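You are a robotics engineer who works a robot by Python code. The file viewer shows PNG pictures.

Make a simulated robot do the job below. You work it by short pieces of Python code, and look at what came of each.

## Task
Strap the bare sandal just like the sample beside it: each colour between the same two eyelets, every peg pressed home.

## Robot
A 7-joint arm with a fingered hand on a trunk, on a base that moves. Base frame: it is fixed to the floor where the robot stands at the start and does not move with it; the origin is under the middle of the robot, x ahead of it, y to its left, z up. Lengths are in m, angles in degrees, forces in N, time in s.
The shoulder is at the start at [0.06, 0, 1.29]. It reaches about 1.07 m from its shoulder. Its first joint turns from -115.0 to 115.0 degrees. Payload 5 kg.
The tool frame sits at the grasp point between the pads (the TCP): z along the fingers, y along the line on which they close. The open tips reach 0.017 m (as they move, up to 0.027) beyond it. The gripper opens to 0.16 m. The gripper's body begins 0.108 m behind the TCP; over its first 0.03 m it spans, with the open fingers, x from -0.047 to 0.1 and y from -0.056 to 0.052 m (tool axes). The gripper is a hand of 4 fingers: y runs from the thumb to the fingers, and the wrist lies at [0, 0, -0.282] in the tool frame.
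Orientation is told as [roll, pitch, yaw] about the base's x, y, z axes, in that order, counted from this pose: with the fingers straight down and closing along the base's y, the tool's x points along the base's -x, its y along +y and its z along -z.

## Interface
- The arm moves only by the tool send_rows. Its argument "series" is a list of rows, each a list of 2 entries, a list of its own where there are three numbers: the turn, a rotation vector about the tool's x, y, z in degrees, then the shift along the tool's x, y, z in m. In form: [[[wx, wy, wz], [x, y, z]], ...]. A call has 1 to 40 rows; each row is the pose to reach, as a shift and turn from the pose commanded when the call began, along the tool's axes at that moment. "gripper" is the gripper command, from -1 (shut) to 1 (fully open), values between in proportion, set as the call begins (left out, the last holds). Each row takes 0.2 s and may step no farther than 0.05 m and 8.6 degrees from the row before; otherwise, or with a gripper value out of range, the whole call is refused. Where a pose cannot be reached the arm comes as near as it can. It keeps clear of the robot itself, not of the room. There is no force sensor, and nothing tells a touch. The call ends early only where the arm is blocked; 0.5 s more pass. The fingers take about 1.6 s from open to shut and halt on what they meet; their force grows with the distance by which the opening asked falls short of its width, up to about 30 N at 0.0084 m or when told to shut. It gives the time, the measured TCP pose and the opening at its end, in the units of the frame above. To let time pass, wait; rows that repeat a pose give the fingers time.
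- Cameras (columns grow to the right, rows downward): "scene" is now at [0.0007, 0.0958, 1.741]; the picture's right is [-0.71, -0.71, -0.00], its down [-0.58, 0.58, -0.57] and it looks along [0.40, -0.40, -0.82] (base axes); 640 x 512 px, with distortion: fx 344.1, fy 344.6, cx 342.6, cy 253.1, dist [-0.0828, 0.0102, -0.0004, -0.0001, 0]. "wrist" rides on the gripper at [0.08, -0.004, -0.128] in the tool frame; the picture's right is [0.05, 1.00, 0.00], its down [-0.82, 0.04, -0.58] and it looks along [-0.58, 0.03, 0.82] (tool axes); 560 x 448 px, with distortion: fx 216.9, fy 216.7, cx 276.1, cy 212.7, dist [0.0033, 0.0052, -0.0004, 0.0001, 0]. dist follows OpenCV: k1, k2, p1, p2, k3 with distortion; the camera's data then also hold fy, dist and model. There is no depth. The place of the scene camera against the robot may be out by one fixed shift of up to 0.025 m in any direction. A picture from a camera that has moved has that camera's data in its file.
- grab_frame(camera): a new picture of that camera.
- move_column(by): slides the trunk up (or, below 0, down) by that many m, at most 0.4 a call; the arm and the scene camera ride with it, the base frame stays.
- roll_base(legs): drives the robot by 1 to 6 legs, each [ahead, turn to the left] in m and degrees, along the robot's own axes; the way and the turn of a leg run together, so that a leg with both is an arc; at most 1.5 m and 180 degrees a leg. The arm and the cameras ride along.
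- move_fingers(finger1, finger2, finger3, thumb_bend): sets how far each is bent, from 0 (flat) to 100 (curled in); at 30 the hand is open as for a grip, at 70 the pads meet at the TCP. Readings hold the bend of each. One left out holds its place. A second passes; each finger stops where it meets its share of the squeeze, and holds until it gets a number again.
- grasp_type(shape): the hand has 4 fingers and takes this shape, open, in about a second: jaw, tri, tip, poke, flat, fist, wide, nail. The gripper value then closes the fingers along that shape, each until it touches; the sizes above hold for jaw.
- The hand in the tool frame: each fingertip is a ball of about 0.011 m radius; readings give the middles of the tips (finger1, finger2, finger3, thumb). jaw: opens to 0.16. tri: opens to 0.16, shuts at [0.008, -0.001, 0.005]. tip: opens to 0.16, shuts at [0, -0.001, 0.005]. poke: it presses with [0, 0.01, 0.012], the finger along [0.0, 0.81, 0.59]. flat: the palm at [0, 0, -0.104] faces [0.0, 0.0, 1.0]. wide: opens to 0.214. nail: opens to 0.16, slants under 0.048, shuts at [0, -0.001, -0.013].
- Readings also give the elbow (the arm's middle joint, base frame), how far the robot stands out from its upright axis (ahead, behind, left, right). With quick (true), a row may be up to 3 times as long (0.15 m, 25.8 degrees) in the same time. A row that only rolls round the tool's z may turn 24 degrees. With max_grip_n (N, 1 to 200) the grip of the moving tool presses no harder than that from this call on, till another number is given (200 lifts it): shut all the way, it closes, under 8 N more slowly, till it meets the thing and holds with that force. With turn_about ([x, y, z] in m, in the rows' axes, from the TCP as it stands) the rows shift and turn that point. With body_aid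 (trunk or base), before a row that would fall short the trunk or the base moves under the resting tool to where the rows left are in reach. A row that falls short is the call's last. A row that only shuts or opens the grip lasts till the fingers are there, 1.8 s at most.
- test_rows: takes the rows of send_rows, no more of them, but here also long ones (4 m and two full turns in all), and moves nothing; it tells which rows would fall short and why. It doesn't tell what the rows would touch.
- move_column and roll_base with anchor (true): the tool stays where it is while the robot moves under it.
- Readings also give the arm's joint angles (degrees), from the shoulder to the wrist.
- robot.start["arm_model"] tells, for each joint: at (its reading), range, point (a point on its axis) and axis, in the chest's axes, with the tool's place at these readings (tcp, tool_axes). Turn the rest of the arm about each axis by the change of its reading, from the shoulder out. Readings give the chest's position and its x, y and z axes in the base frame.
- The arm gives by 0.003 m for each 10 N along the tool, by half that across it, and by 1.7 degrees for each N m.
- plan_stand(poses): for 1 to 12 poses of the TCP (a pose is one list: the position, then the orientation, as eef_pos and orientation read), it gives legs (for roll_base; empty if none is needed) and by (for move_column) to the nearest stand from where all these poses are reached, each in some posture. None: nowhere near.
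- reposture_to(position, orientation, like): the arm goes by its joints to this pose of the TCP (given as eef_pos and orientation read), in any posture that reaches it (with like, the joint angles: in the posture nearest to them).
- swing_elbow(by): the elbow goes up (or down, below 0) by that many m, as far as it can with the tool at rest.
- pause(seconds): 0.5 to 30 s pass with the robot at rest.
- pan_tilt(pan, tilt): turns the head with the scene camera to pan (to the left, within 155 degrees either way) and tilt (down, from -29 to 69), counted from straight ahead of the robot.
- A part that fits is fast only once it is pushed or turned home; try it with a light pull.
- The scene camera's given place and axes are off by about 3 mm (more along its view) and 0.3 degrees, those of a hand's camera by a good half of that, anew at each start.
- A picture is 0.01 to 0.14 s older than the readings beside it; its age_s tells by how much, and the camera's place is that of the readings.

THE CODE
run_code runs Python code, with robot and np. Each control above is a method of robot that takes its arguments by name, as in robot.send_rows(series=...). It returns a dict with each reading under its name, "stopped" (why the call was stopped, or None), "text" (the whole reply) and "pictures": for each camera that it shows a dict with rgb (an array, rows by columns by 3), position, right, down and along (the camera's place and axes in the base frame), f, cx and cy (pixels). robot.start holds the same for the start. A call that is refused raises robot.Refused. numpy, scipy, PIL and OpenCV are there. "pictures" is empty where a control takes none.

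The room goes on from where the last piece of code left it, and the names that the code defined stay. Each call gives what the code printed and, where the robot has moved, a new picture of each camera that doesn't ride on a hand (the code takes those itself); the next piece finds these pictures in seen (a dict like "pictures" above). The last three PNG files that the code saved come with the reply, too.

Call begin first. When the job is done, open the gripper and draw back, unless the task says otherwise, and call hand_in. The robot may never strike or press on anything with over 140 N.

Request:
begin()

```text
The code runs in /workdir/runs/start0.
time: 0.0
eef_pos: [-0.0424, -0.5995, 1.1557]
orientation: [0.0, 0.1, 0.0]
finger_gap: 0.1597
shape: jaw
bend: [30.0, 30.0, 30.0, 30.0]
fingertips: [[0.0299, 0.0901, 0.0077], [-0.0004, 0.09, 0.0068], [-0.0304, 0.0896, 0.0066], [0.0009, -0.0924, 0.0037]]
joint angles: [81.1, 35.6, -26.8, 85.8, -3.5, 73.8, 138.0]
elbow: [0.0842, -0.2545, 1.5826]
trunk travel left (down, up): [-0.899, 0.091]
robot x, y, heading: [0.0004, -0.0009, 0.0]
stands out: [0.302, 0.302, 0.345, 0.707]
chest position: [0.0001, 0.001, 1.2901]
chest axes: [[1.0, 0.0, 0.0], [0.0, 1.0, 0.0001], [0.0, -0.0001, 1.0]]
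head pan, tilt: [-44.9, 55.5]
at 0 s; pictures: scene
```

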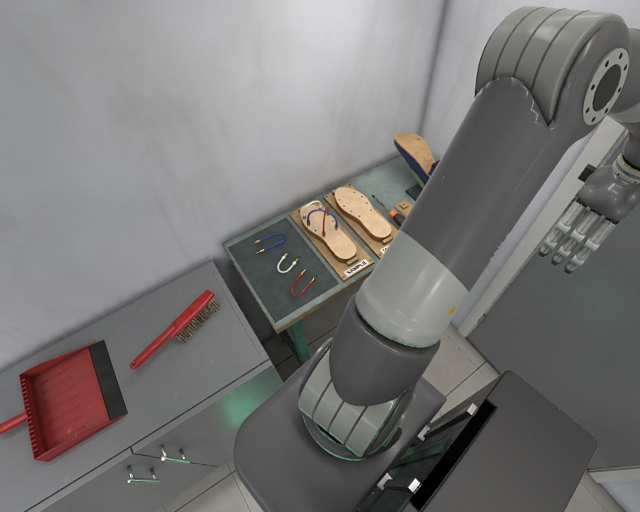

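```python
import numpy as np, cv2, json
from PIL import Image
s=robot.start
for k,v in s.items():
    if k=='pictures':
        for c,p in v.items():
            print(c,{a:(b if a!='rgb' else b.shape) for a,b in p.items()})
    else: print(k,v)
r=robot.grab_frame(camera='wrist')
print(r['text'])
p=r['pictures']['wrist']
print({a:(b if a!='rgb' else b.shape) for a,b in p.items()})
Image.fromarray(p['rgb']).save('w.png')
im=Image.fromarray(s['pictures']['scene']['rgb']).crop((210,120,450,340)).resize((1200,1100),Image.LANCZOS); im.save('s.png')
```

```text
stopped None
text time: 0.0
eef_pos: [-0.0424, -0.5995, 1.1557]
orientation: [0.0, 0.1, 0.0]
finger_gap: 0.1597
shape: jaw
bend: [30.0, 30.0, 30.0, 30.0]
fingertips: [[0.0299, 0.0901, 0.0077], [-0.0004, 0.09, 0.0068], [-0.0304, 0.0896, 0.0066], [0.0009, -0.0924, 0.0037]]
joint angles: [81.1, 35.6, -26.8, 85.8, -3.5, 73.8, 138.0]
elbow: [0.0842, -0.2545, 1.5826]
trunk travel left (down, up): [-0.899, 0.091]
robot x, y, heading: [0.0004, -0.0009, 0.0]
stands out: [0.302, 0.302, 0.345, 0.707]
chest position: [0.0001, 0.001, 1.2901]
chest axes: [[1.0, 0.0, 0.0], [0.0, 1.0, 0.0001], [0.0, -0.0001, 1.0]]
head pan, tilt: [-44.9, 55.5]
time 0.0
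eef_pos [-0.0424, -0.5995, 1.1557]
orientation [0.0, 0.1, 0.0]
finger_gap 0.1597
shape jaw
bend [30.0, 30.0, 30.0, 30.0]
fingertips [[0.0299, 0.0901, 0.0077], [-0.0004, 0.09, 0.0068], [-0.0304, 0.0896, 0.0066], [0.0009, -0.0924, 0.0037]]
joint angles [81.1, 35.6, -26.8, 85.8, -3.5, 73.8, 138.0]
elbow [0.0842, -0.2545, 1.5826]
trunk travel left (down, up) [-0.899, 0.091]
robot x, y, heading [0.0004, -0.0009, 0.0]
stands out [0.302, 0.302, 0.345, 0.707]
chest position [0.0001, 0.001, 1.2901]
chest axes [[1.0, 0.0, 0.0], [0.0, 1.0, 0.0001], [0.0, -0.0001, 1.0]]
head pan, tilt [-44.9, 55.5]
scene {'position': array([7.000e-04, 9.580e-02, 1.741e+00]), 'right': array([-7.054e-01, -7.088e-01, -1.000e-04]), 'down': array([-0.5839,  0.5812, -0.5668]), 'along': array([ 0.4018, -0.3997, -0.8239]), 'f': 344.1, 'cx': 342.6, 'cy': 253.1, 'fy': 344.6, 'dist': array([-0.0828,  0.0102, -0.0004, -0.0001,  0.    ]), 'model': 'radial', 'age_s': 0.021, 'rgb': (512, 640, 3)}
wrist {'position': array([-0.1239, -0.6051,  1.2847]), 'right': array([-5.200e-02,  9.987e-01,  1.000e-04]), 'down': array([0.8164, 0.0423, 0.576 ]), 'along': array([ 0.5752,  0.03  , -0.8175]), 'f': 216.9, 'cx': 276.1, 'cy': 212.7, 'fy': 216.7, 'dist': array([ 0.0033,  0.0052, -0.0004,  0.0001,  0.    ]), 'model': 'radial', 'age_s': 0.04, 'rgb': (448, 560, 3)}
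arm_model {'at': [81.1, 35.56, -26.78, 85.83, -3.48, 73.76, 137.98], 'range': [[-112.0, 112.0], [-18.0, 155.0], [-147.0, 147.0], [2.0, 147.0], [-164.0, 164.0], [-164.0, 164.0], [-172.0, 172.0]], 'point': [[0.06, 0.0002, -0.0999], [0.06, 0.0002, 0.0001], [0.0705, -0.0665, 0.0945], [0.0817, -0.2532, 0.2943], [0.0452, -0.3776, 0.2702], [-0.0417, -0.5987, 0.1476], [-0.0418, -0.5987, 0.0776]], 'axis': [[0.0, -0.0001, -1.0], [0.988, 0.1547, 0.0], [0.0899, -0.5744, 0.8136], [0.9387, -0.2241, -0.262], [-0.3254, -0.827, -0.4585], [0.6426, -0.5802, -0.5004], [-0.0014, -0.0011, -1.0]], 'slides': [False, False, False, False, False, False, False], 'tcp': [-0.0421, -0.599, -0.1341], 'tool_axes': [[-1.0, 0.0, 0.0014], [0.0, 1.0, -0.0011], [-0.0014, -0.0011, -1.0]]}
taken
{'position': array([-0.1239, -0.6051,  1.2847]), 'right': array([-5.200e-02,  9.987e-01,  1.000e-04]), 'down': array([0.8164, 0.0423, 0.576 ]), 'along': array([ 0.5752,  0.03  , -0.8175]), 'f': 216.9, 'cx': 276.1, 'cy': 212.7, 'fy': 216.7, 'dist': array([ 0.0033,  0.0052, -0.0004,  0.0001,  0.    ]), 'model': 'radial', 'age_s': 0.04, 'rgb': (448, 560, 3)}
at 0 s; pictures: w.png, s.png
```

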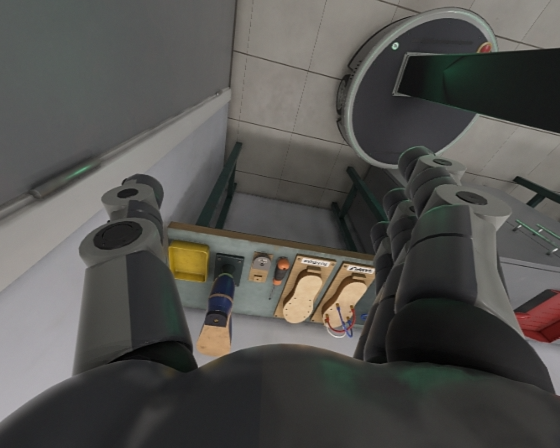

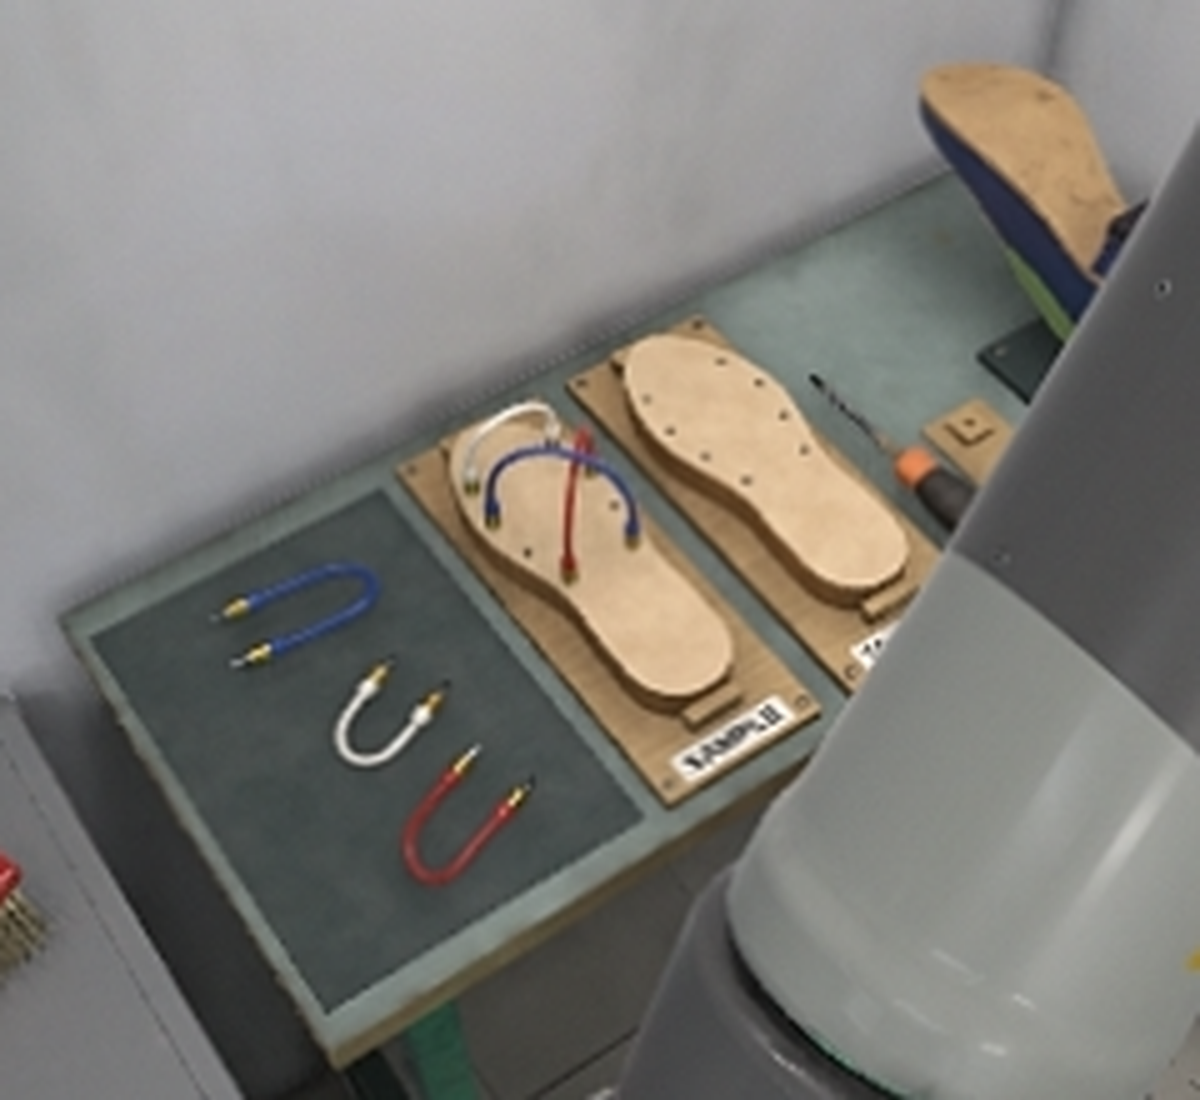

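```python
from scipy.spatial.transform import Rotation as Rot
R0=np.diag([-1.,1,-1])
def ori2R(o): return Rot.from_euler('xyz',o,degrees=True).as_matrix()@R0
def R2ori(R): return Rot.from_matrix(R@R0.T).as_euler('xyz',degrees=True)
def Kof(p): return np.array([[p['f'],0,p['cx']],[0,p.get('fy',p['f']),p['cy']],[0,0,1.]])
def Rof(p):
    M=np.stack([p['right'],p['down'],p['along']],1); U,S,Vt=np.linalg.svd(M); return U@Vt
def ray(p,uv):
    n=cv2.undistortPoints(np.array([[uv]],float),Kof(p),np.array(p['dist'],float))[0,0]
    d=Rof(p)@np.array([n[0],n[1],1]); return np.array(p['position'],float),d/np.linalg.norm(d)
def proj(p,X):
    X=np.atleast_2d(np.array(X,float)); Xc=(X-p['position'])@Rof(p)
    return cv2.projectPoints(Xc,np.zeros(3),np.zeros(3),Kof(p),np.array(p['dist'],float))[0][:,0]
def onz(p,uv,z):
    o,d=ray(p,uv); return o+d*(z-o[2])/d[2]
def tri(obs):
    A=np.zeros((3,3));b=np.zeros(3)
    for p,uv in obs:
        o,d=ray(p,uv);M=np.eye(3)-np.outer(d,d);A+=M;b+=M@o
    X=np.linalg.solve(A,b)
    return X,[np.round(proj(p,X)[0]-uv,1) for p,uv in obs]
def crop(p,box,sc,name,grid=0,marks=None):
    from PIL import ImageDraw
    rgb=p['rgb'] if isinstance(p,dict) else p
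    im=Image.fromarray(rgb).crop(box); im=im.resize((int(im.width*sc),int(im.height*sc)),Image.BICUBIC)
    d=ImageDraw.Draw(im)
    if grid:
        for x in range((box[0]//grid+1)*grid,box[2],grid):
            X=(x-box[0]+.5)*sc; d.line([(X,0),(X,10)],fill=(255,255,0)); d.text((X+2,10),str(x),fill=(255,255,0))
        for y in range((box[1]//grid+1)*grid,box[3],grid):
            Y=(y-box[1]+.5)*sc; d.line([(0,Y),(10,Y)],fill=(255,255,0)); d.text((12,Y-5),str(y),fill=(255,255,0))
    if marks is not None:
        for m in marks:
            X=(m[0]-box[0]+.5)*sc;Y=(m[1]-box[1]+.5)*sc
            d.line([(X-5,Y),(X+5,Y)],fill=(0,255,0));d.line([(X,Y-5),(X,Y+5)],fill=(0,255,0))
    if name: im.save(name)
    return im
S0=s['pictures']['scene'];W0=p
crop(W0,(160,230,400,370),5,'w.png',20)
print(tri([(S0,(357.5,267.5)),(W0,(359,269))]))
for uv in [(222,243),(277,333),(360,212),(300,280),(280,235),(213,261),(272,365),(415,150)]:
    print(uv,onz(S0,uv,0.75))
```

```text
(array([ 0.36702018, -0.33192   ,  0.85354492]), [array([-0.2, -1.1]), array([ 0.6, -1. ])])
(222, 243) [ 0.82194829 -0.10795491  0.75      ]
(277, 333) [ 0.41610449 -0.03658458  0.75      ]
(360, 212) [ 0.57183906 -0.56604193  0.75      ]
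(300, 280) [ 0.50707423 -0.20824428  0.75      ]
(280, 235) [ 0.70120248 -0.27990268  0.75      ]
(213, 261) [ 0.77864617 -0.04163066  0.75      ]
(272, 365) [0.35021025 0.0356599  0.75      ]
(415, 150) [ 0.65125724 -1.00731878  0.75      ]
at 0 s; pictures: w.png
```

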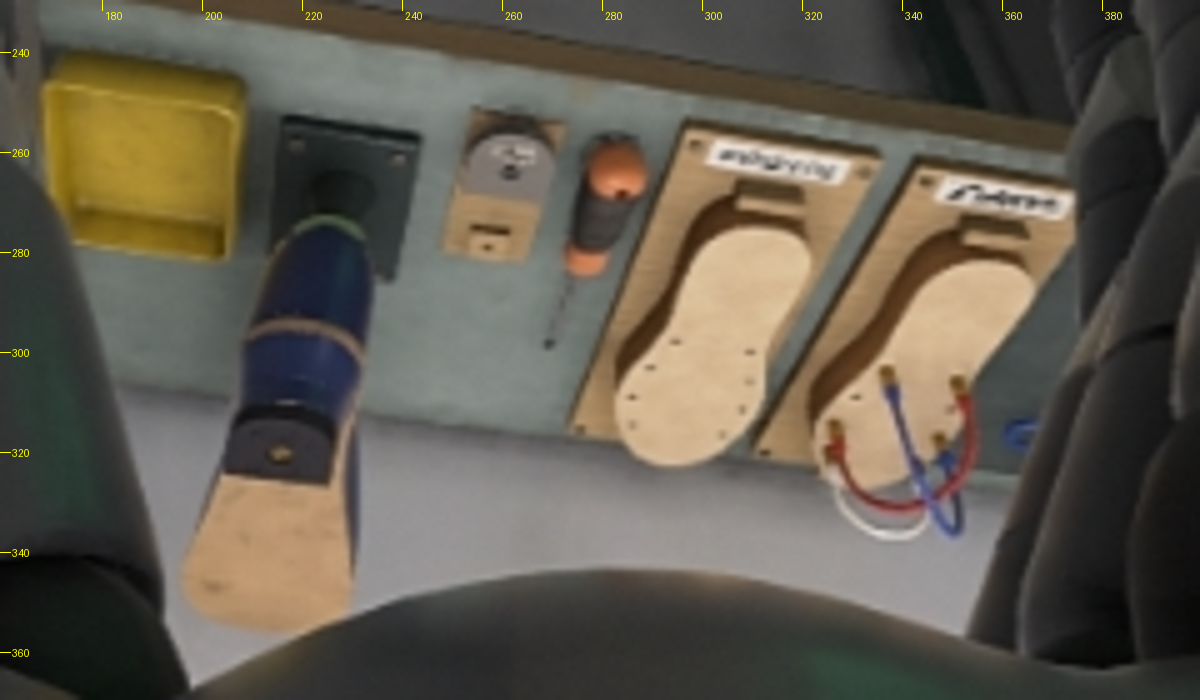

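```python
def sc(x,y): return (210+x/5-.5,120+y/5-.5)
def wc(x,y): return (160+x/5-.5,230+y/5-.5)
for a,b in [((721,361),(633,426)),((805,450),(676,342)),((746,481),(750,352)),((647,400),(723,434)),((696,324),(580,429)),((851,672),(864,173)),((915,465),(586,262)),((940,85),(300,600))]:
    print(tri([(S0,sc(*a)),(W0,wc(*b))]))
cur={}
def upd(r):
    global cur
    cur=dict(r); return r
upd(s)
def pose(): return np.array(cur['eef_pos'],float),ori2R(cur['orientation'])
CMD=[np.array(s['eef_pos'],float),ori2R(s['orientation'])]
def rows_to(P,R,step=0.04,ang=7.0,start=None,n=None):
    P0,Rc=start if start is not None else CMD
    dv=Rc.T@(np.array(P)-P0); rv=Rot.from_matrix(Rc.T@R).as_rotvec(degrees=True)
    if n is None: n=max(1,int(np.ceil(max(np.linalg.norm(dv)/step,np.linalg.norm(rv)/ang))))
    return [[list(map(float,rv*k/n)),list(map(float,dv*k/n))] for k in range(1,n+1)]
print(robot.test_rows(series=rows_to([0.42,-0.42,1.16],ori2R([0,0,0])))['text'])
for uv in [(222,243),(277,333),(360,212),(300,280),(280,235),(213,261),(272,365),(415,150)]:
    print(uv,onz(S0,uv,0.84))
```

```text
(array([ 0.57798969, -0.53320218,  0.88137496]), [array([ 0.1, -0.7]), array([ 0.4, -0.7])])
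(array([ 0.48145311, -0.51382848,  0.88097824]), [array([ 0. , -0.7]), array([ 0.4, -0.7])])
(array([ 0.49036514, -0.46602501,  0.88079333]), [array([-0. , -0.7]), array([ 0.3, -0.6])])
(array([ 0.58811201, -0.47092848,  0.88013753]), [array([ 0. , -0.5]), array([ 0.3, -0.5])])
(array([ 0.63493897, -0.56684141,  0.85314918]), [array([ 0. , -0.5]), array([ 0.3, -0.4])])
(array([ 0.35084185, -0.41588708,  0.85452516]), [array([-0.1, -0.6]), array([ 0.3, -0.6])])
(array([ 0.43189718, -0.57254709,  0.86004191]), [array([ 0. , -0.9]), array([ 0.6, -0.9])])
(array([ 0.56948606, -0.73484044,  1.0023361 ]), [array([-0.3,  1.1]), array([-0.9,  1.3])])
every row is in reach
fingertips at the last pose, as now bent (base frame): [[0.39, -0.33, 1.153], [0.42, -0.33, 1.153], [0.45, -0.33, 1.153], [0.42, -0.512, 1.156]]
(222, 243) [ 0.74736469 -0.08945043  0.84      ]
(277, 333) [ 0.37837856 -0.02456176  0.84      ]
(360, 212) [ 0.51996972 -0.5059352   0.84      ]
(300, 280) [ 0.46108666 -0.18063178  0.84      ]
(280, 235) [ 0.6375847  -0.24578236  0.84      ]
(213, 261) [ 0.70799515 -0.02914957  0.84      ]
(272, 365) [0.31846865 0.04112167 0.84      ]
(415, 150) [ 0.59217535 -0.90713645  0.84      ]
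at 0 s; pictures: scene
```

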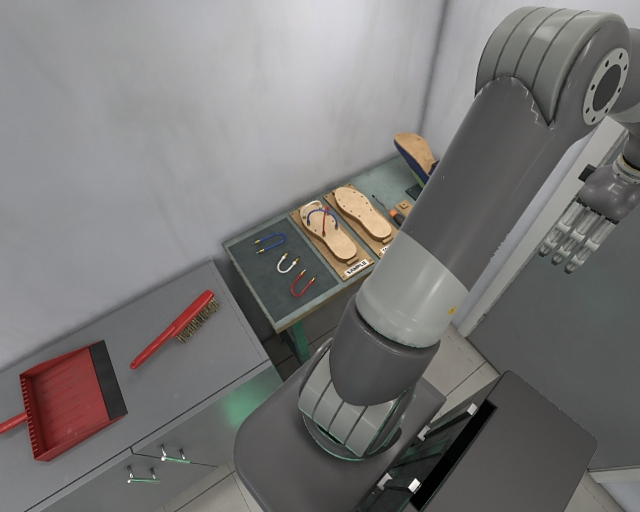

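```python
def show(r,full=False):
    if full: print(r['text']); return
    print('t',r['time'],'pos',r['eef_pos'],'ori',r['orientation'],'gap',r['finger_gap'],'stop',r['stopped'],'| err mm',np.round((np.array(r['eef_pos'])-CMD[0])*1000,1),np.round(Rot.from_matrix(ori2R(r['orientation'])@CMD[1].T).as_rotvec(degrees=True),1),'J',r['joint angles'])
def go(P=None,R=None,step=0.04,ang=7.0,n=None,hold=0,quiet=False,**kw):
    P=CMD[0].copy() if P is None else np.array(P,float)
    R=CMD[1].copy() if R is None else (ori2R(R) if np.shape(R)==(3,) else np.array(R))
    rows=rows_to(P,R,step,ang,n=n); rows+= [rows[-1]]*hold
    assert len(rows)<=40,len(rows)
    r=robot.send_rows(series=rows,**kw); upd(r)
    CMD[0]=P;CMD[1]=R
    if not quiet: show(r)
    if r['stopped'] or 'short' in r['text']:
        print(r['text']); CMD[0],CMD[1]=pose()
    return r
PICS={}
def snap(name=None,cam='wrist'):
    r=robot.grab_frame(camera=cam); p=r['pictures'][cam]
    p=dict(p); p['tcp']=pose(); p['cmd']=(CMD[0].copy(),CMD[1].copy()); p['tips']=cur.get('fingertips')
    if name: PICS[name]=p
    return p
def save(p,name='w.png',sc=2,grid=40,marks=None): crop(p,(0,0,p['rgb'].shape[1],p['rgb'].shape[0]),sc,name,grid,marks)
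r=go([0.42,-0.42,1.16],[0,0,0]); print(r['text']); print(r.keys(), r['pictures'].keys())
p=snap('a1'); save(p)
```

```text
t 3.1 pos [0.4195, -0.4183, 1.1602] ori [-0.1, 0.2, -0.1] gap 0.1597 stop None | err mm [-0.5  1.7  0.2] [-0.1  0.2 -0.1] J [7.2, 38.1, -58.2, 97.6, 13.6, 76.4, 172.9]
time: 3.1
eef_pos: [0.4195, -0.4183, 1.1602]
orientation: [-0.1, 0.2, -0.1]
finger_gap: 0.1597
shape: jaw
bend: [30.0, 30.0, 30.0, 30.0]
fingertips: [[0.0293, 0.0902, 0.0061], [-0.0007, 0.0895, 0.0062], [-0.0299, 0.0901, 0.0064], [0.0009, -0.0924, 0.0037]]
joint angles: [7.2, 38.1, -58.2, 97.6, 13.6, 76.4, 172.9]
elbow: [0.3085, -0.0644, 1.5816]
joints allow a turn about the tool's z of: [70.0, -360.0]
trunk travel left (down, up): [-0.899, 0.091]
robot x, y, heading: [0.0004, -0.0009, 0.0]
stands out: [0.479, 0.302, 0.345, 0.527]
chest position: [-0.0001, 0.0009, 1.2898]
chest axes: [[1.0, 0.0, 0.0002], [0.0, 1.0, 0.0002], [-0.0002, -0.0002, 1.0]]
head pan, tilt: [-44.9, 55.5]
dict_keys(['stopped', 'text', 'time', 'eef_pos', 'orientation', 'finger_gap', 'shape', 'bend', 'fingertips', 'joint angles', 'elbow', "joints allow a turn about the tool's z of", 'trunk travel left (down, up)', 'robot x, y, heading', 'stands out', 'chest position', 'chest axes', 'head pan, tilt', 'pictures']) dict_keys([])
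at 3 s; pictures: scene, w.png
```

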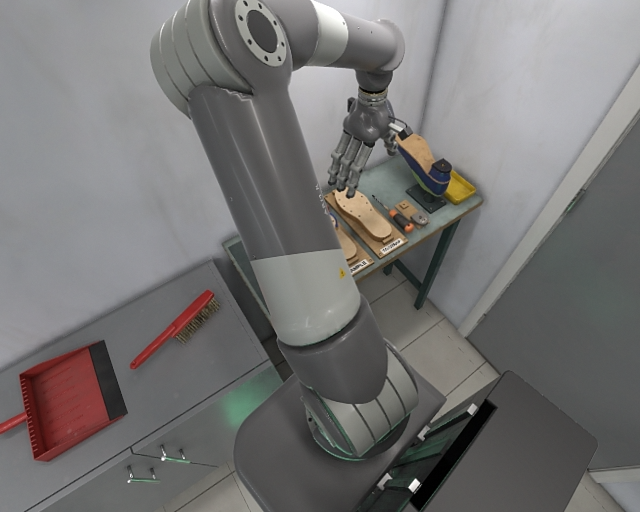

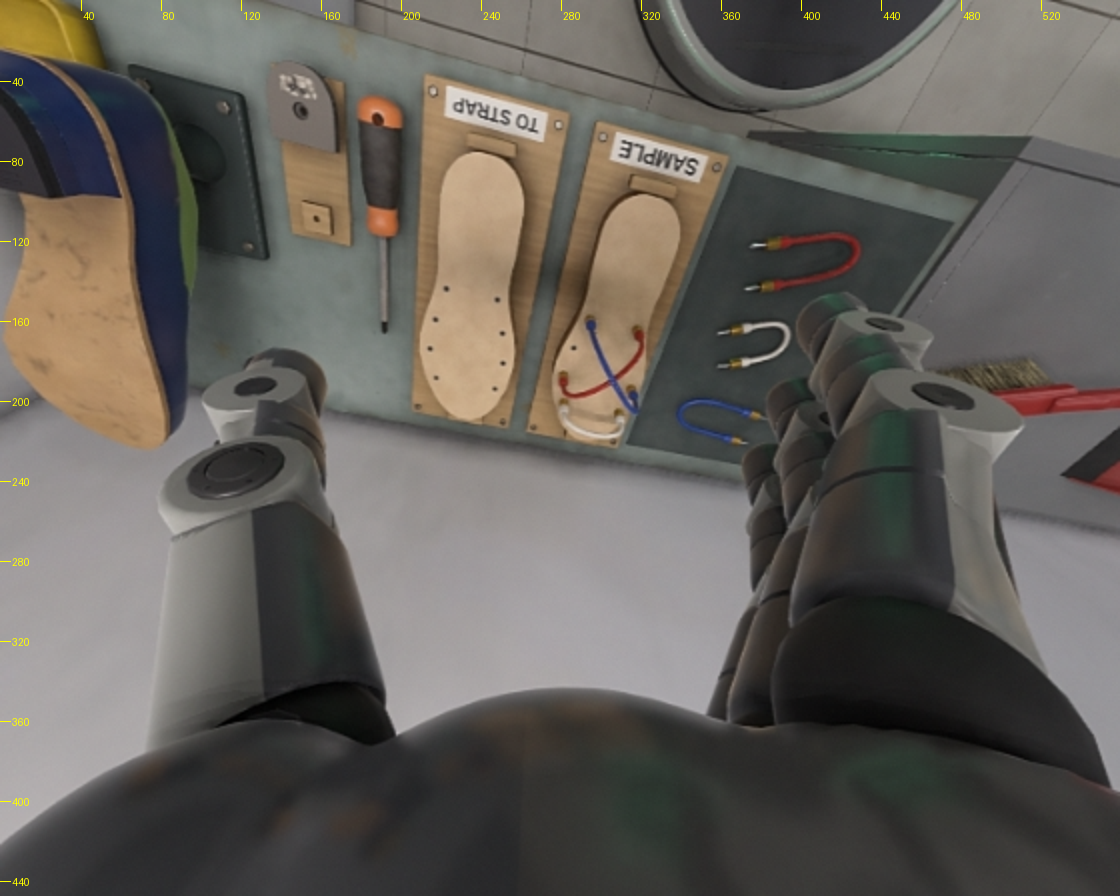

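```python
go([0.52,-0.42,1.03],[0,0,0])
p=snap('a2'); save(p,'w2.png')
go([0.53,-0.35,1.01],[0,0,0])
p=snap('a3'); save(p,'w3.png')
go([0.52,-0.22,0.98],[0,0,0])
p=snap('a4'); save(p,'w4.png')
```

```text
t 4.6 pos [0.5197, -0.4183, 1.031] ori [0.0, 0.2, 0.0] gap 0.1597 stop None | err mm [-0.3  1.7  1. ] [0.  0.2 0. ] J [2.8, 67.6, -67.4, 86.2, 40.2, 84.1, 165.7]
t 5.5 pos [0.5293, -0.3497, 1.0094] ori [-0.2, 0.0, -0.1] gap 0.1597 stop None | err mm [-0.7  0.3 -0.6] [-0.2  0.  -0.1] J [-8.0, 70.0, -71.0, 95.0, 46.5, 83.2, 165.9]
t 6.7 pos [0.5194, -0.2207, 0.9809] ori [-0.2, 0.0, 0.0] gap 0.1597 stop None | err mm [-0.6 -0.7  0.9] [-0.2  0.   0. ] J [-27.0, 72.1, -73.5, 110.4, 54.7, 81.3, 168.4]
at 7 s; pictures: scene, w2.png, w3.png, w4.png
```

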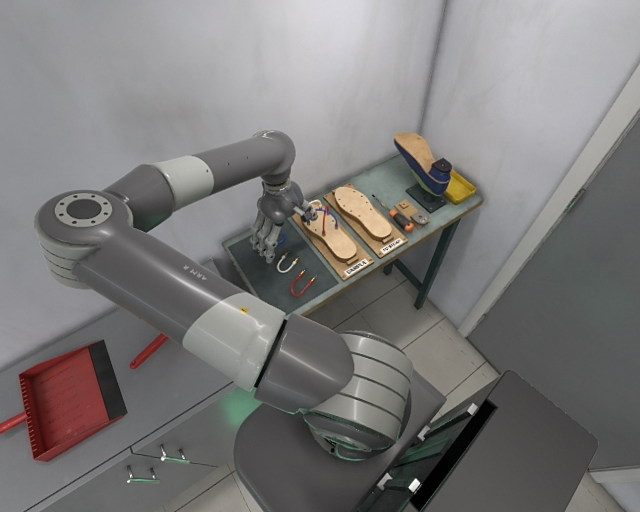

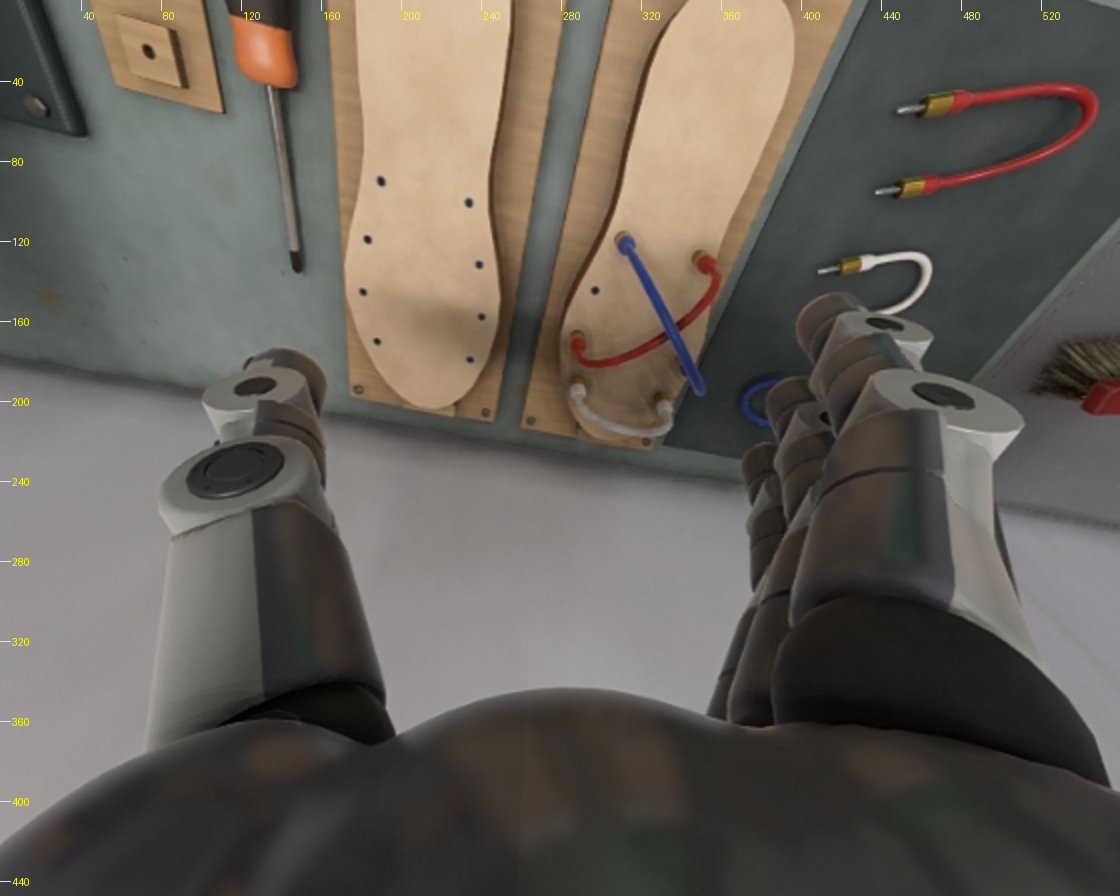

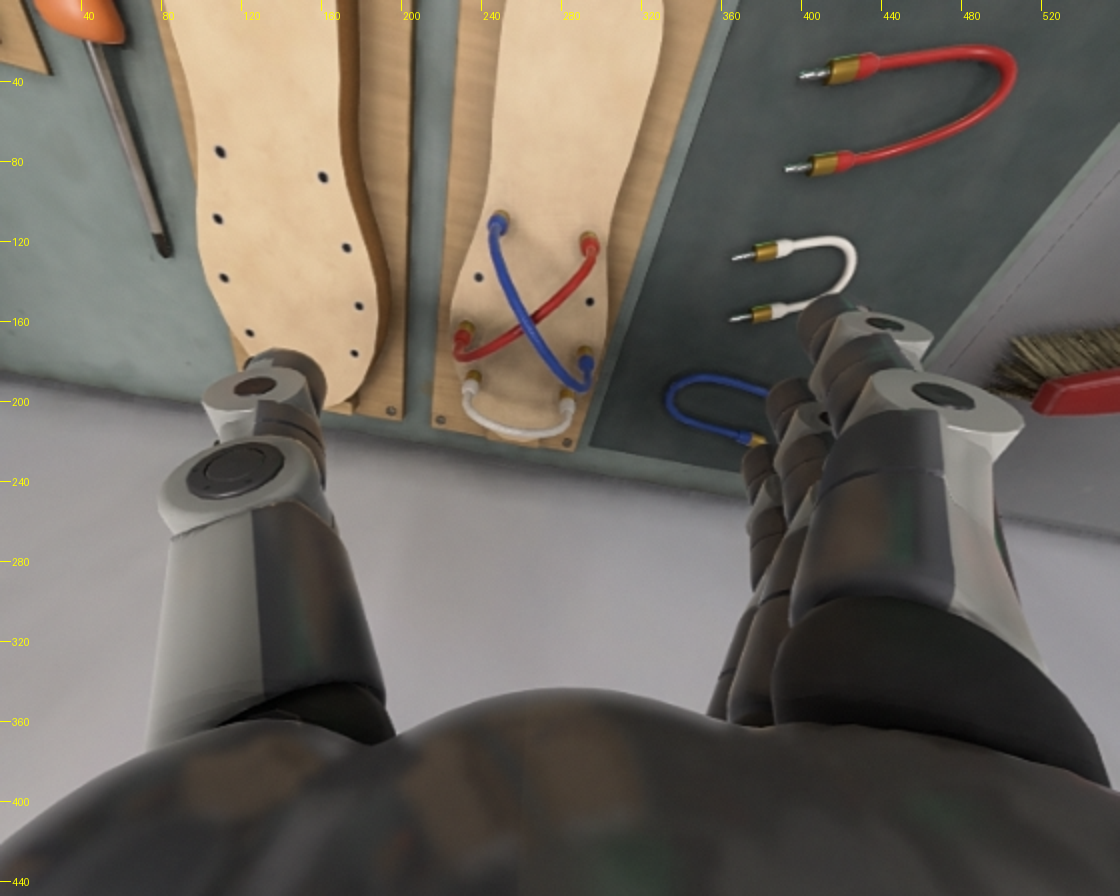

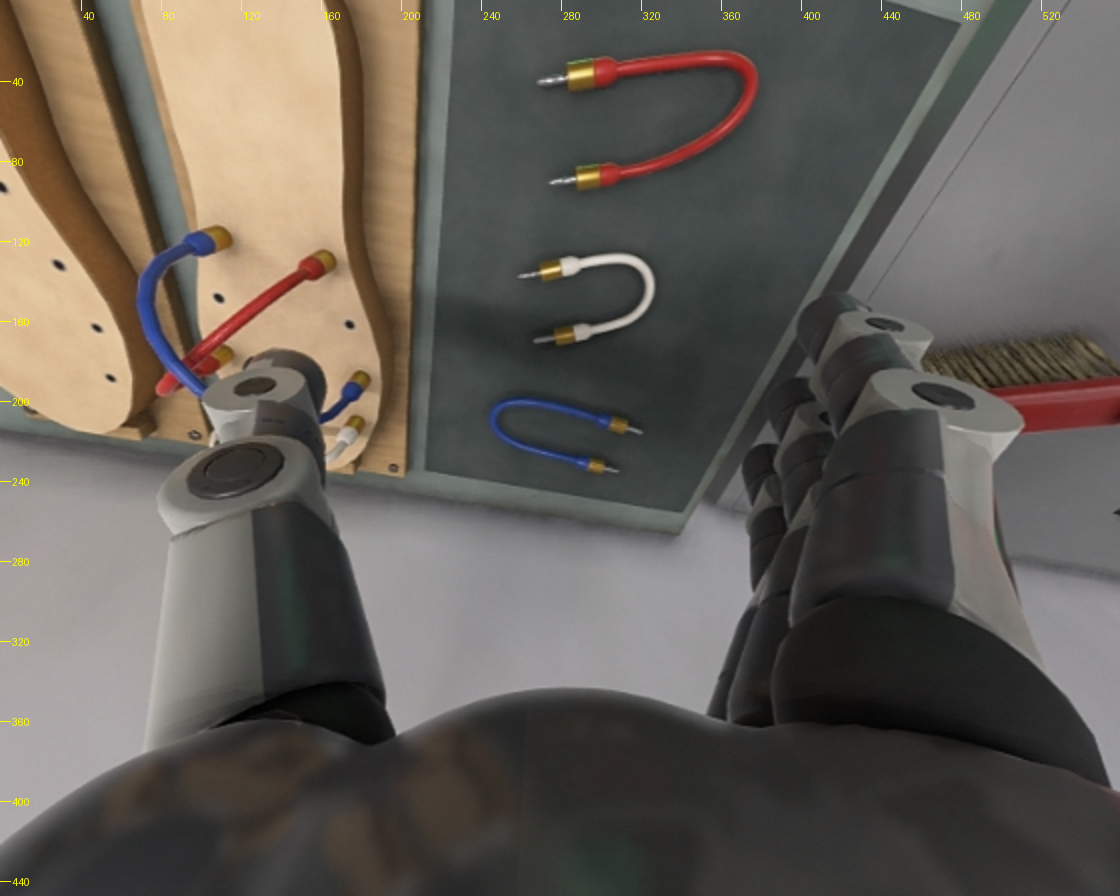

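```python
crop(PICS['a4'],(240,10,400,250),5,'w4.png',10)
crop(PICS['a3'],(200,90,330,230),8,'w3.png',10)
def blob(p,uv,r=4,dark=True):
    g=p['rgb'].astype(float).mean(2) if dark else None
    g=p['rgb'][:,:,0].astype(float)
    u,v=uv
    for it in range(3):
        x0,y0=int(round(u)),int(round(v))
        w=g[y0-r:y0+r+1,x0-r:x0+r+1]
        bg=np.percentile(w,60); m=np.clip(bg-w-0.25*(bg-w.min()),0,None)
        yy,xx=np.mgrid[y0-r:y0+r+1,x0-r:x0+r+1]
        u,v=(m*xx).sum()/m.sum(),(m*yy).sum()/m.sum()
    return np.array([u,v])
# names: side R (-y), L (+y); rows 1 (toe) .. 4
o2={'R4':(190,90.5),'R3':(183.5,119.5),'R2':(181,145.5),'R1':(188,170.5),'L4':(234,101),'L3':(239.5,132),'L2':(240.5,158),'L1':(235,179.5)}
o3={'R4':(110,75.5),'R3':(108.5,109),'R2':(111.5,138.5),'R1':(124.5,166),'L4':(161,88),'L3':(173,123.5),'L2':(179,152.5),'L1':(177,176.5)}
o1={'R4':(223,144),'R3':(217.5,159.5),'R2':(214.5,174),'R1':(218,188.5),'L4':(248.5,149.5),'L3':(251,166.5),'L2':(251,181),'L1':(247.5,194)}
H={}
for k in o2:
    obs=[(PICS[n],blob(PICS[n],o[k],r)) for n,o,r in [('a1',o1,3),('a2',o2,4),('a3',o3,4)]]
    X,e=tri(obs); H[k]=X; print(k,X.round(4),e)
```

```text
R4 [ 0.4694 -0.5162  0.8895] [array([ 0.4, -0.3]), array([-0.5, -0.5]), array([0. , 1.2])]
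R3 [ 0.4997 -0.5293  0.8895] [array([ 0.3, -0.4]), array([-0.5, -0.4]), array([0. , 1.1])]
R2 [ 0.5307 -0.5382  0.8892] [array([ 0.2, -0.3]), array([-0.4, -0.4]), array([0.1, 1. ])]
R1 [ 0.5638 -0.5356  0.8891] [array([ 0.2, -0.4]), array([-0.4, -0.3]), array([0.1, 0.9])]
L4 [ 0.4772 -0.4693  0.8901] [array([ 0.4, -0.2]), array([-0.4, -0.6]), array([-0.1,  1.1])]
L3 [ 0.5102 -0.4651  0.8905] [array([ 0.4, -0.3]), array([-0.4, -0.4]), array([-0.2,  1. ])]
L2 [ 0.5429 -0.4653  0.89  ] [array([ 0.3, -0.3]), array([-0.3, -0.3]), array([-0.1,  1. ])]
L1 [ 0.5737 -0.4744  0.8898] [array([ 0.2, -0.3]), array([-0.3, -0.3]), array([-0. ,  0.8])]
at 7 s; pictures: w4.png, w3.png
```

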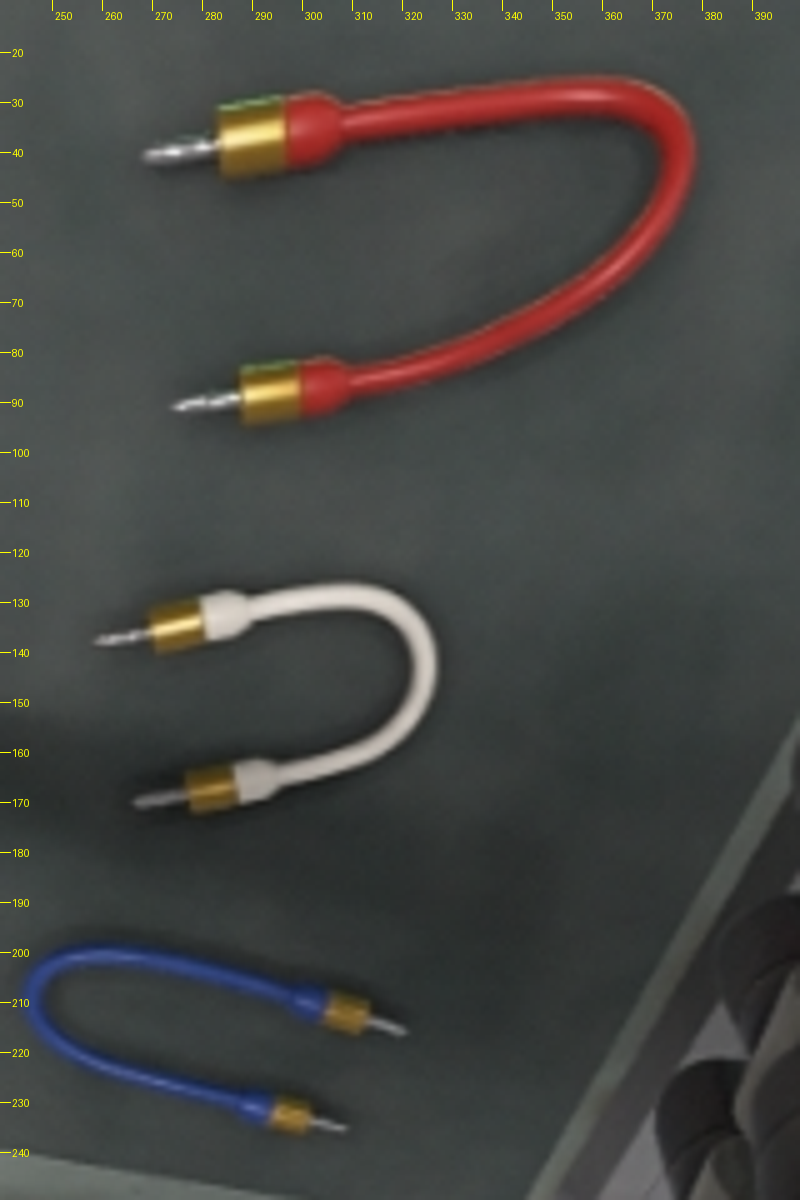

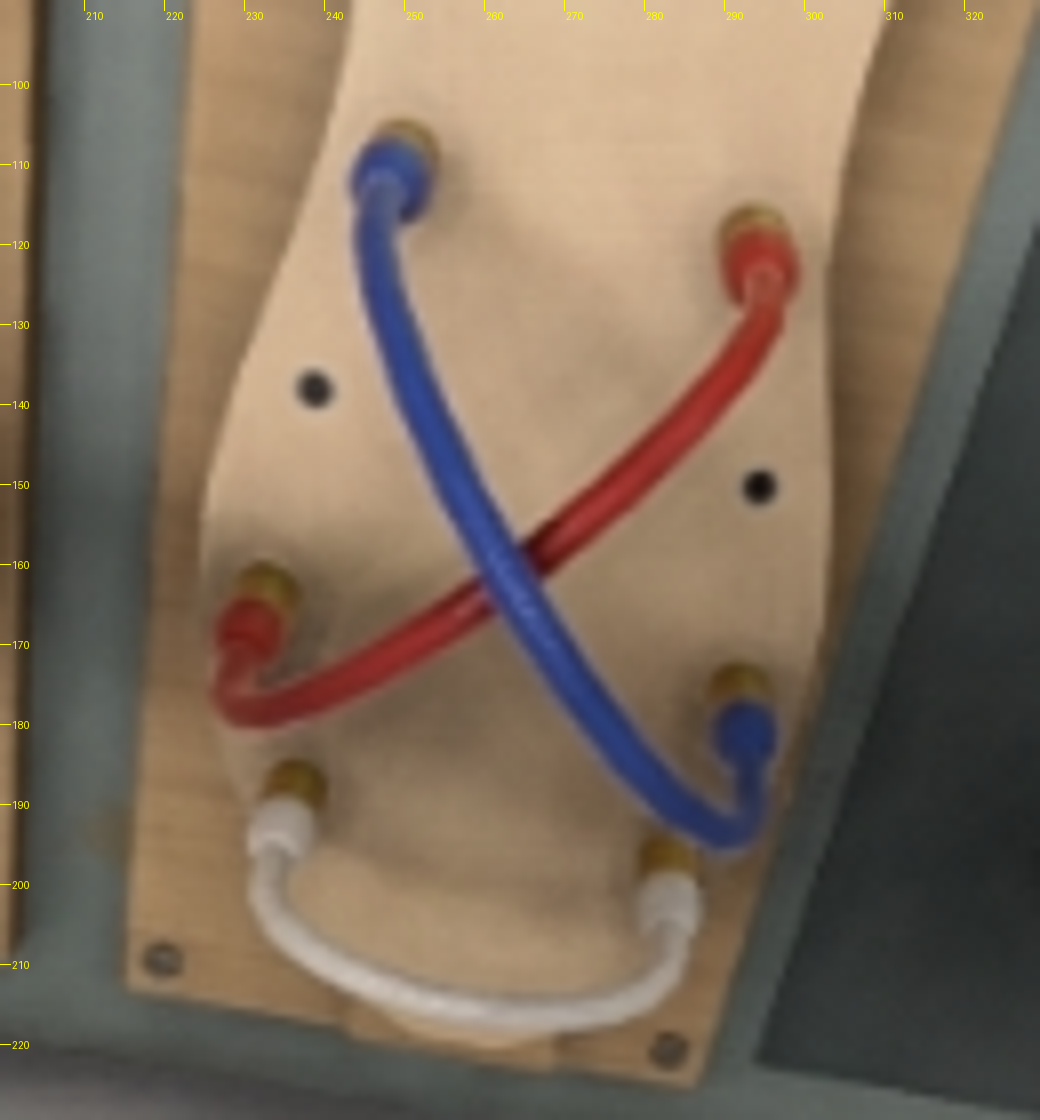

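```python
go([0.48,-0.22,1.02],[0,0,0])
def tipsinfo(r): print(r['shape'],'gap',r['finger_gap'],'bend',r['bend'],r['fingertips'])
ims=[]
for sh in ['tip','nail','tri']:
    r=upd(robot.grasp_type(shape=sh)); tipsinfo(r)
    row=[]
    for g in [-0.5,-0.75,-0.87,-1]:
        r=go(gripper=g,quiet=True); tipsinfo(r)
        if g in(-0.5,-0.87):
            row.append(snap()['rgb'])
    ims.append(np.hstack(row))
Image.fromarray(np.vstack(ims)).save('w.png')
```

```text
t 7.5 pos [0.4788, -0.2191, 1.0217] ori [-0.1, -0.1, 0.1] gap 0.1597 stop None | err mm [-1.2  0.9  1.7] [-0.1 -0.1  0.1] J [-29.6, 66.6, -77.4, 117.4, 50.6, 81.4, 164.5]
tip gap 0.1597 bend [4.0, 30.0, 4.0, 26.0] [[0.0312, 0.1218, -0.0126], [-0.0007, 0.0895, 0.0062], [-0.0299, 0.122, -0.0127], [0.0004, -0.0925, 0.0038]]
tip gap 0.0378 bend [4.0, 62.0, 4.0, 60.0] [[0.0299, 0.1223, -0.0121], [0.0003, 0.028, 0.0067], [-0.0294, 0.1217, -0.0118], [-0.0003, -0.0309, 0.0039]]
tip gap 0.0187 bend [2.0, 66.0, 2.0, 65.0] [[0.03, 0.1252, -0.0149], [-0.0002, 0.0203, 0.0059], [-0.0303, 0.1257, -0.0148], [-0.0003, -0.0212, 0.0043]]
tip gap 0.0101 bend [4.0, 68.0, 2.0, 67.0] [[0.0303, 0.1197, -0.0115], [0.0005, 0.0154, 0.0061], [-0.0297, 0.1234, -0.015], [-0.0002, -0.0177, 0.0037]]
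tip gap 0.0 bend [2.0, 71.0, 2.0, 70.0] [[0.0302, 0.1233, -0.0144], [0.0001, 0.0082, 0.0074], [-0.0297, 0.1234, -0.015], [0.0004, -0.0125, 0.0044]]
nail gap 0.1602 bend [3.0, 32.0, 2.0, 31.0] [[0.0296, 0.1207, -0.0121], [-0.0001, 0.0855, 0.0093], [-0.0294, 0.1241, -0.0142], [0.0001, -0.0832, 0.0081]]
nail gap 0.0395 bend [4.0, 65.0, 2.0, 50.0] [[0.0297, 0.1214, -0.0103], [-0.0005, 0.0311, -0.0124], [-0.0294, 0.1241, -0.0142], [0.0, -0.0333, -0.014]]
nail gap 0.019 bend [2.0, 72.0, 3.0, 55.0] [[0.0304, 0.1244, -0.0138], [0.0, 0.017, -0.0131], [-0.0294, 0.1214, -0.0117], [-0.0007, -0.0222, -0.0148]]
nail gap 0.0095 bend [3.0, 74.0, 3.0, 58.0] [[0.0304, 0.1244, -0.0138], [-0.0002, 0.0131, -0.0132], [-0.0302, 0.1229, -0.0141], [-0.0001, -0.0165, -0.0151]]
nail gap 0.0002 bend [4.0, 76.0, 6.0, 85.0] [[0.03, 0.1223, -0.013], [0.0006, 0.0068, -0.0128], [-0.03, 0.1196, -0.0112], [0.0004, -0.01, -0.0145]]
tri gap 0.159 bend [29.0, 34.0, 2.0, 33.0] [[0.0304, 0.0911, 0.0062], [0.0, 0.0817, 0.0088], [-0.0302, 0.1222, -0.013], [0.0005, -0.0865, 0.0075]]
tri gap 0.0414 bend [60.0, 60.0, 4.0, 59.0] [[0.0309, 0.0299, 0.0062], [-0.0003, 0.0297, 0.006], [-0.0291, 0.1198, -0.0116], [0.0001, -0.0349, 0.0038]]
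tri gap 0.0199 bend [65.0, 65.0, 5.0, 65.0] [[0.0305, 0.0199, 0.0061], [-0.0003, 0.02, 0.006], [-0.0303, 0.1207, -0.0097], [0.0001, -0.0215, 0.0031]]
tri gap 0.0095 bend [69.0, 69.0, 4.0, 68.0] [[0.0292, 0.0133, 0.0044], [-0.0004, 0.0126, 0.0049], [-0.0306, 0.1205, -0.0108], [-0.0002, -0.0137, 0.0025]]
tri gap 0.0001 bend [72.0, 71.0, 2.0, 71.0] [[0.0301, 0.0062, 0.0053], [-0.0002, 0.0098, 0.006], [-0.0303, 0.124, -0.0142], [0.0003, -0.0105, 0.0027]]
at 29 s; pictures: scene, w.png
```

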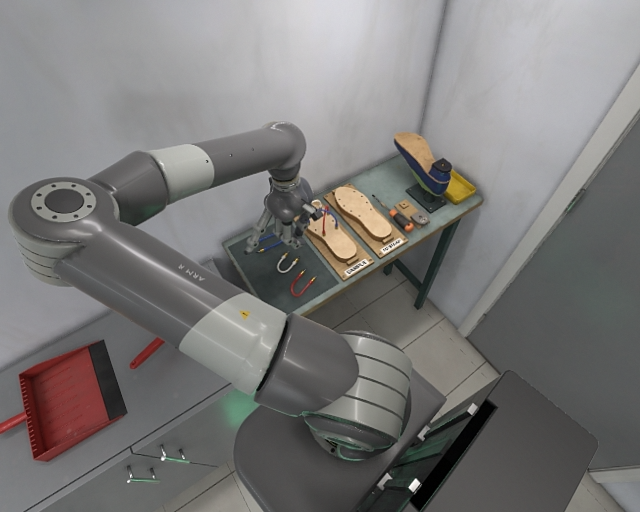

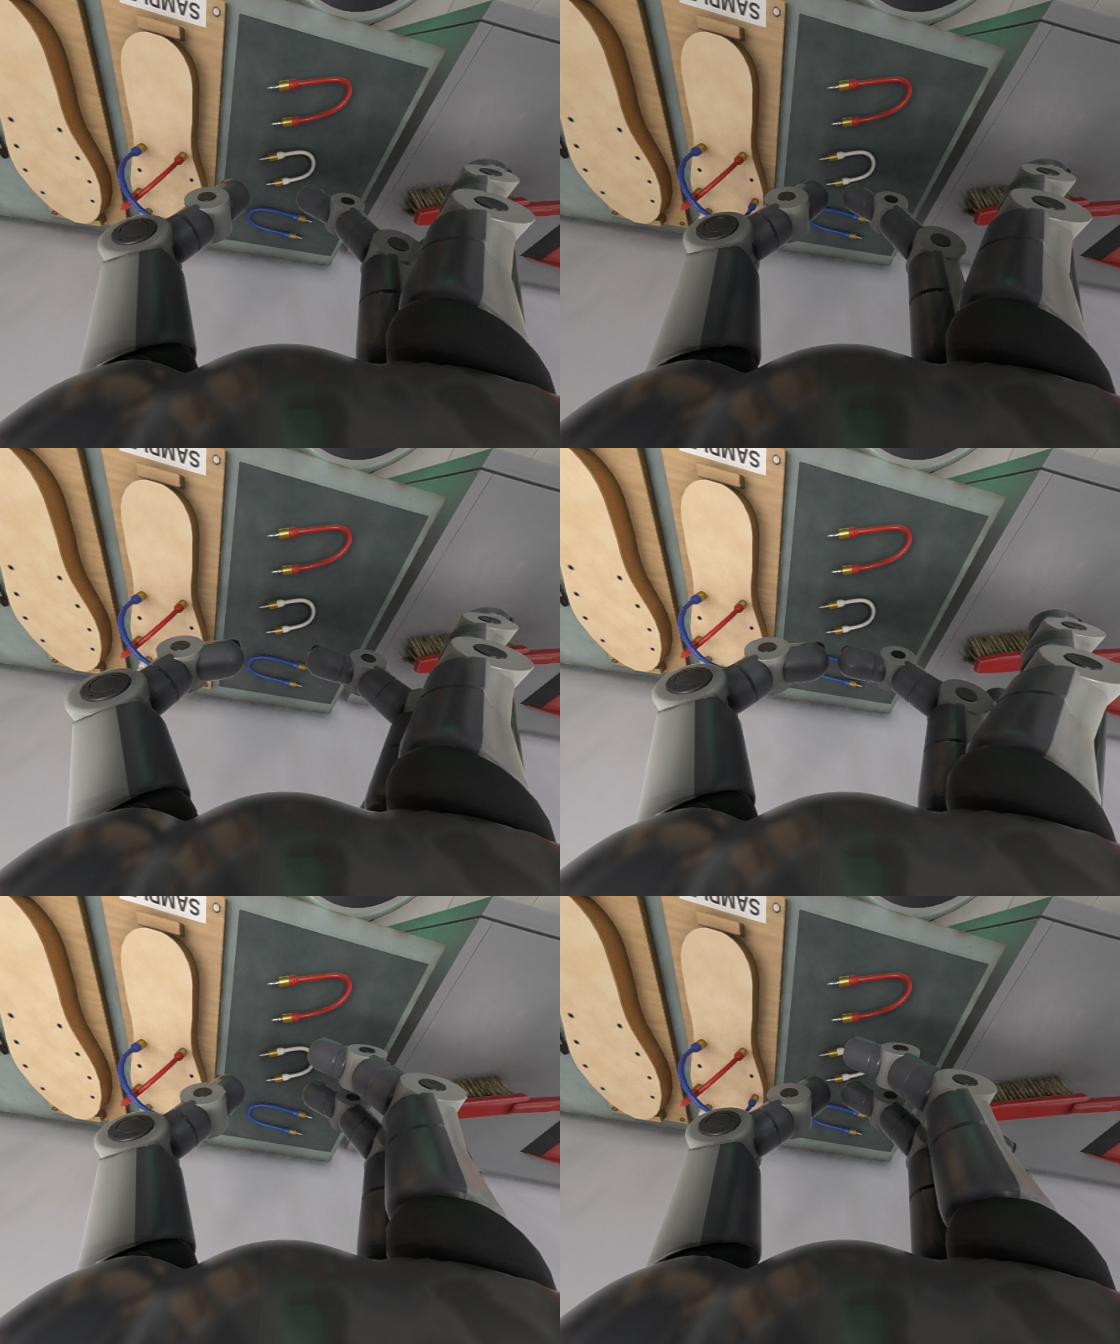

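```python
A=np.vstack(ims)
def cc(r,c,box=(190,160,380,250)): return np.array(crop(np.clip(255*(A[r*448:(r+1)*448,c*560:(c+1)*560]/255.)**0.6,0,255).astype(np.uint8),box,6,None,10))
Image.fromarray(np.vstack([cc(0,0),cc(0,1)])).save('w2.png')
Image.fromarray(np.vstack([cc(1,0),cc(1,1)])).save('w3.png')
```

```text
at 29 s; pictures: w2.png, w3.png
```

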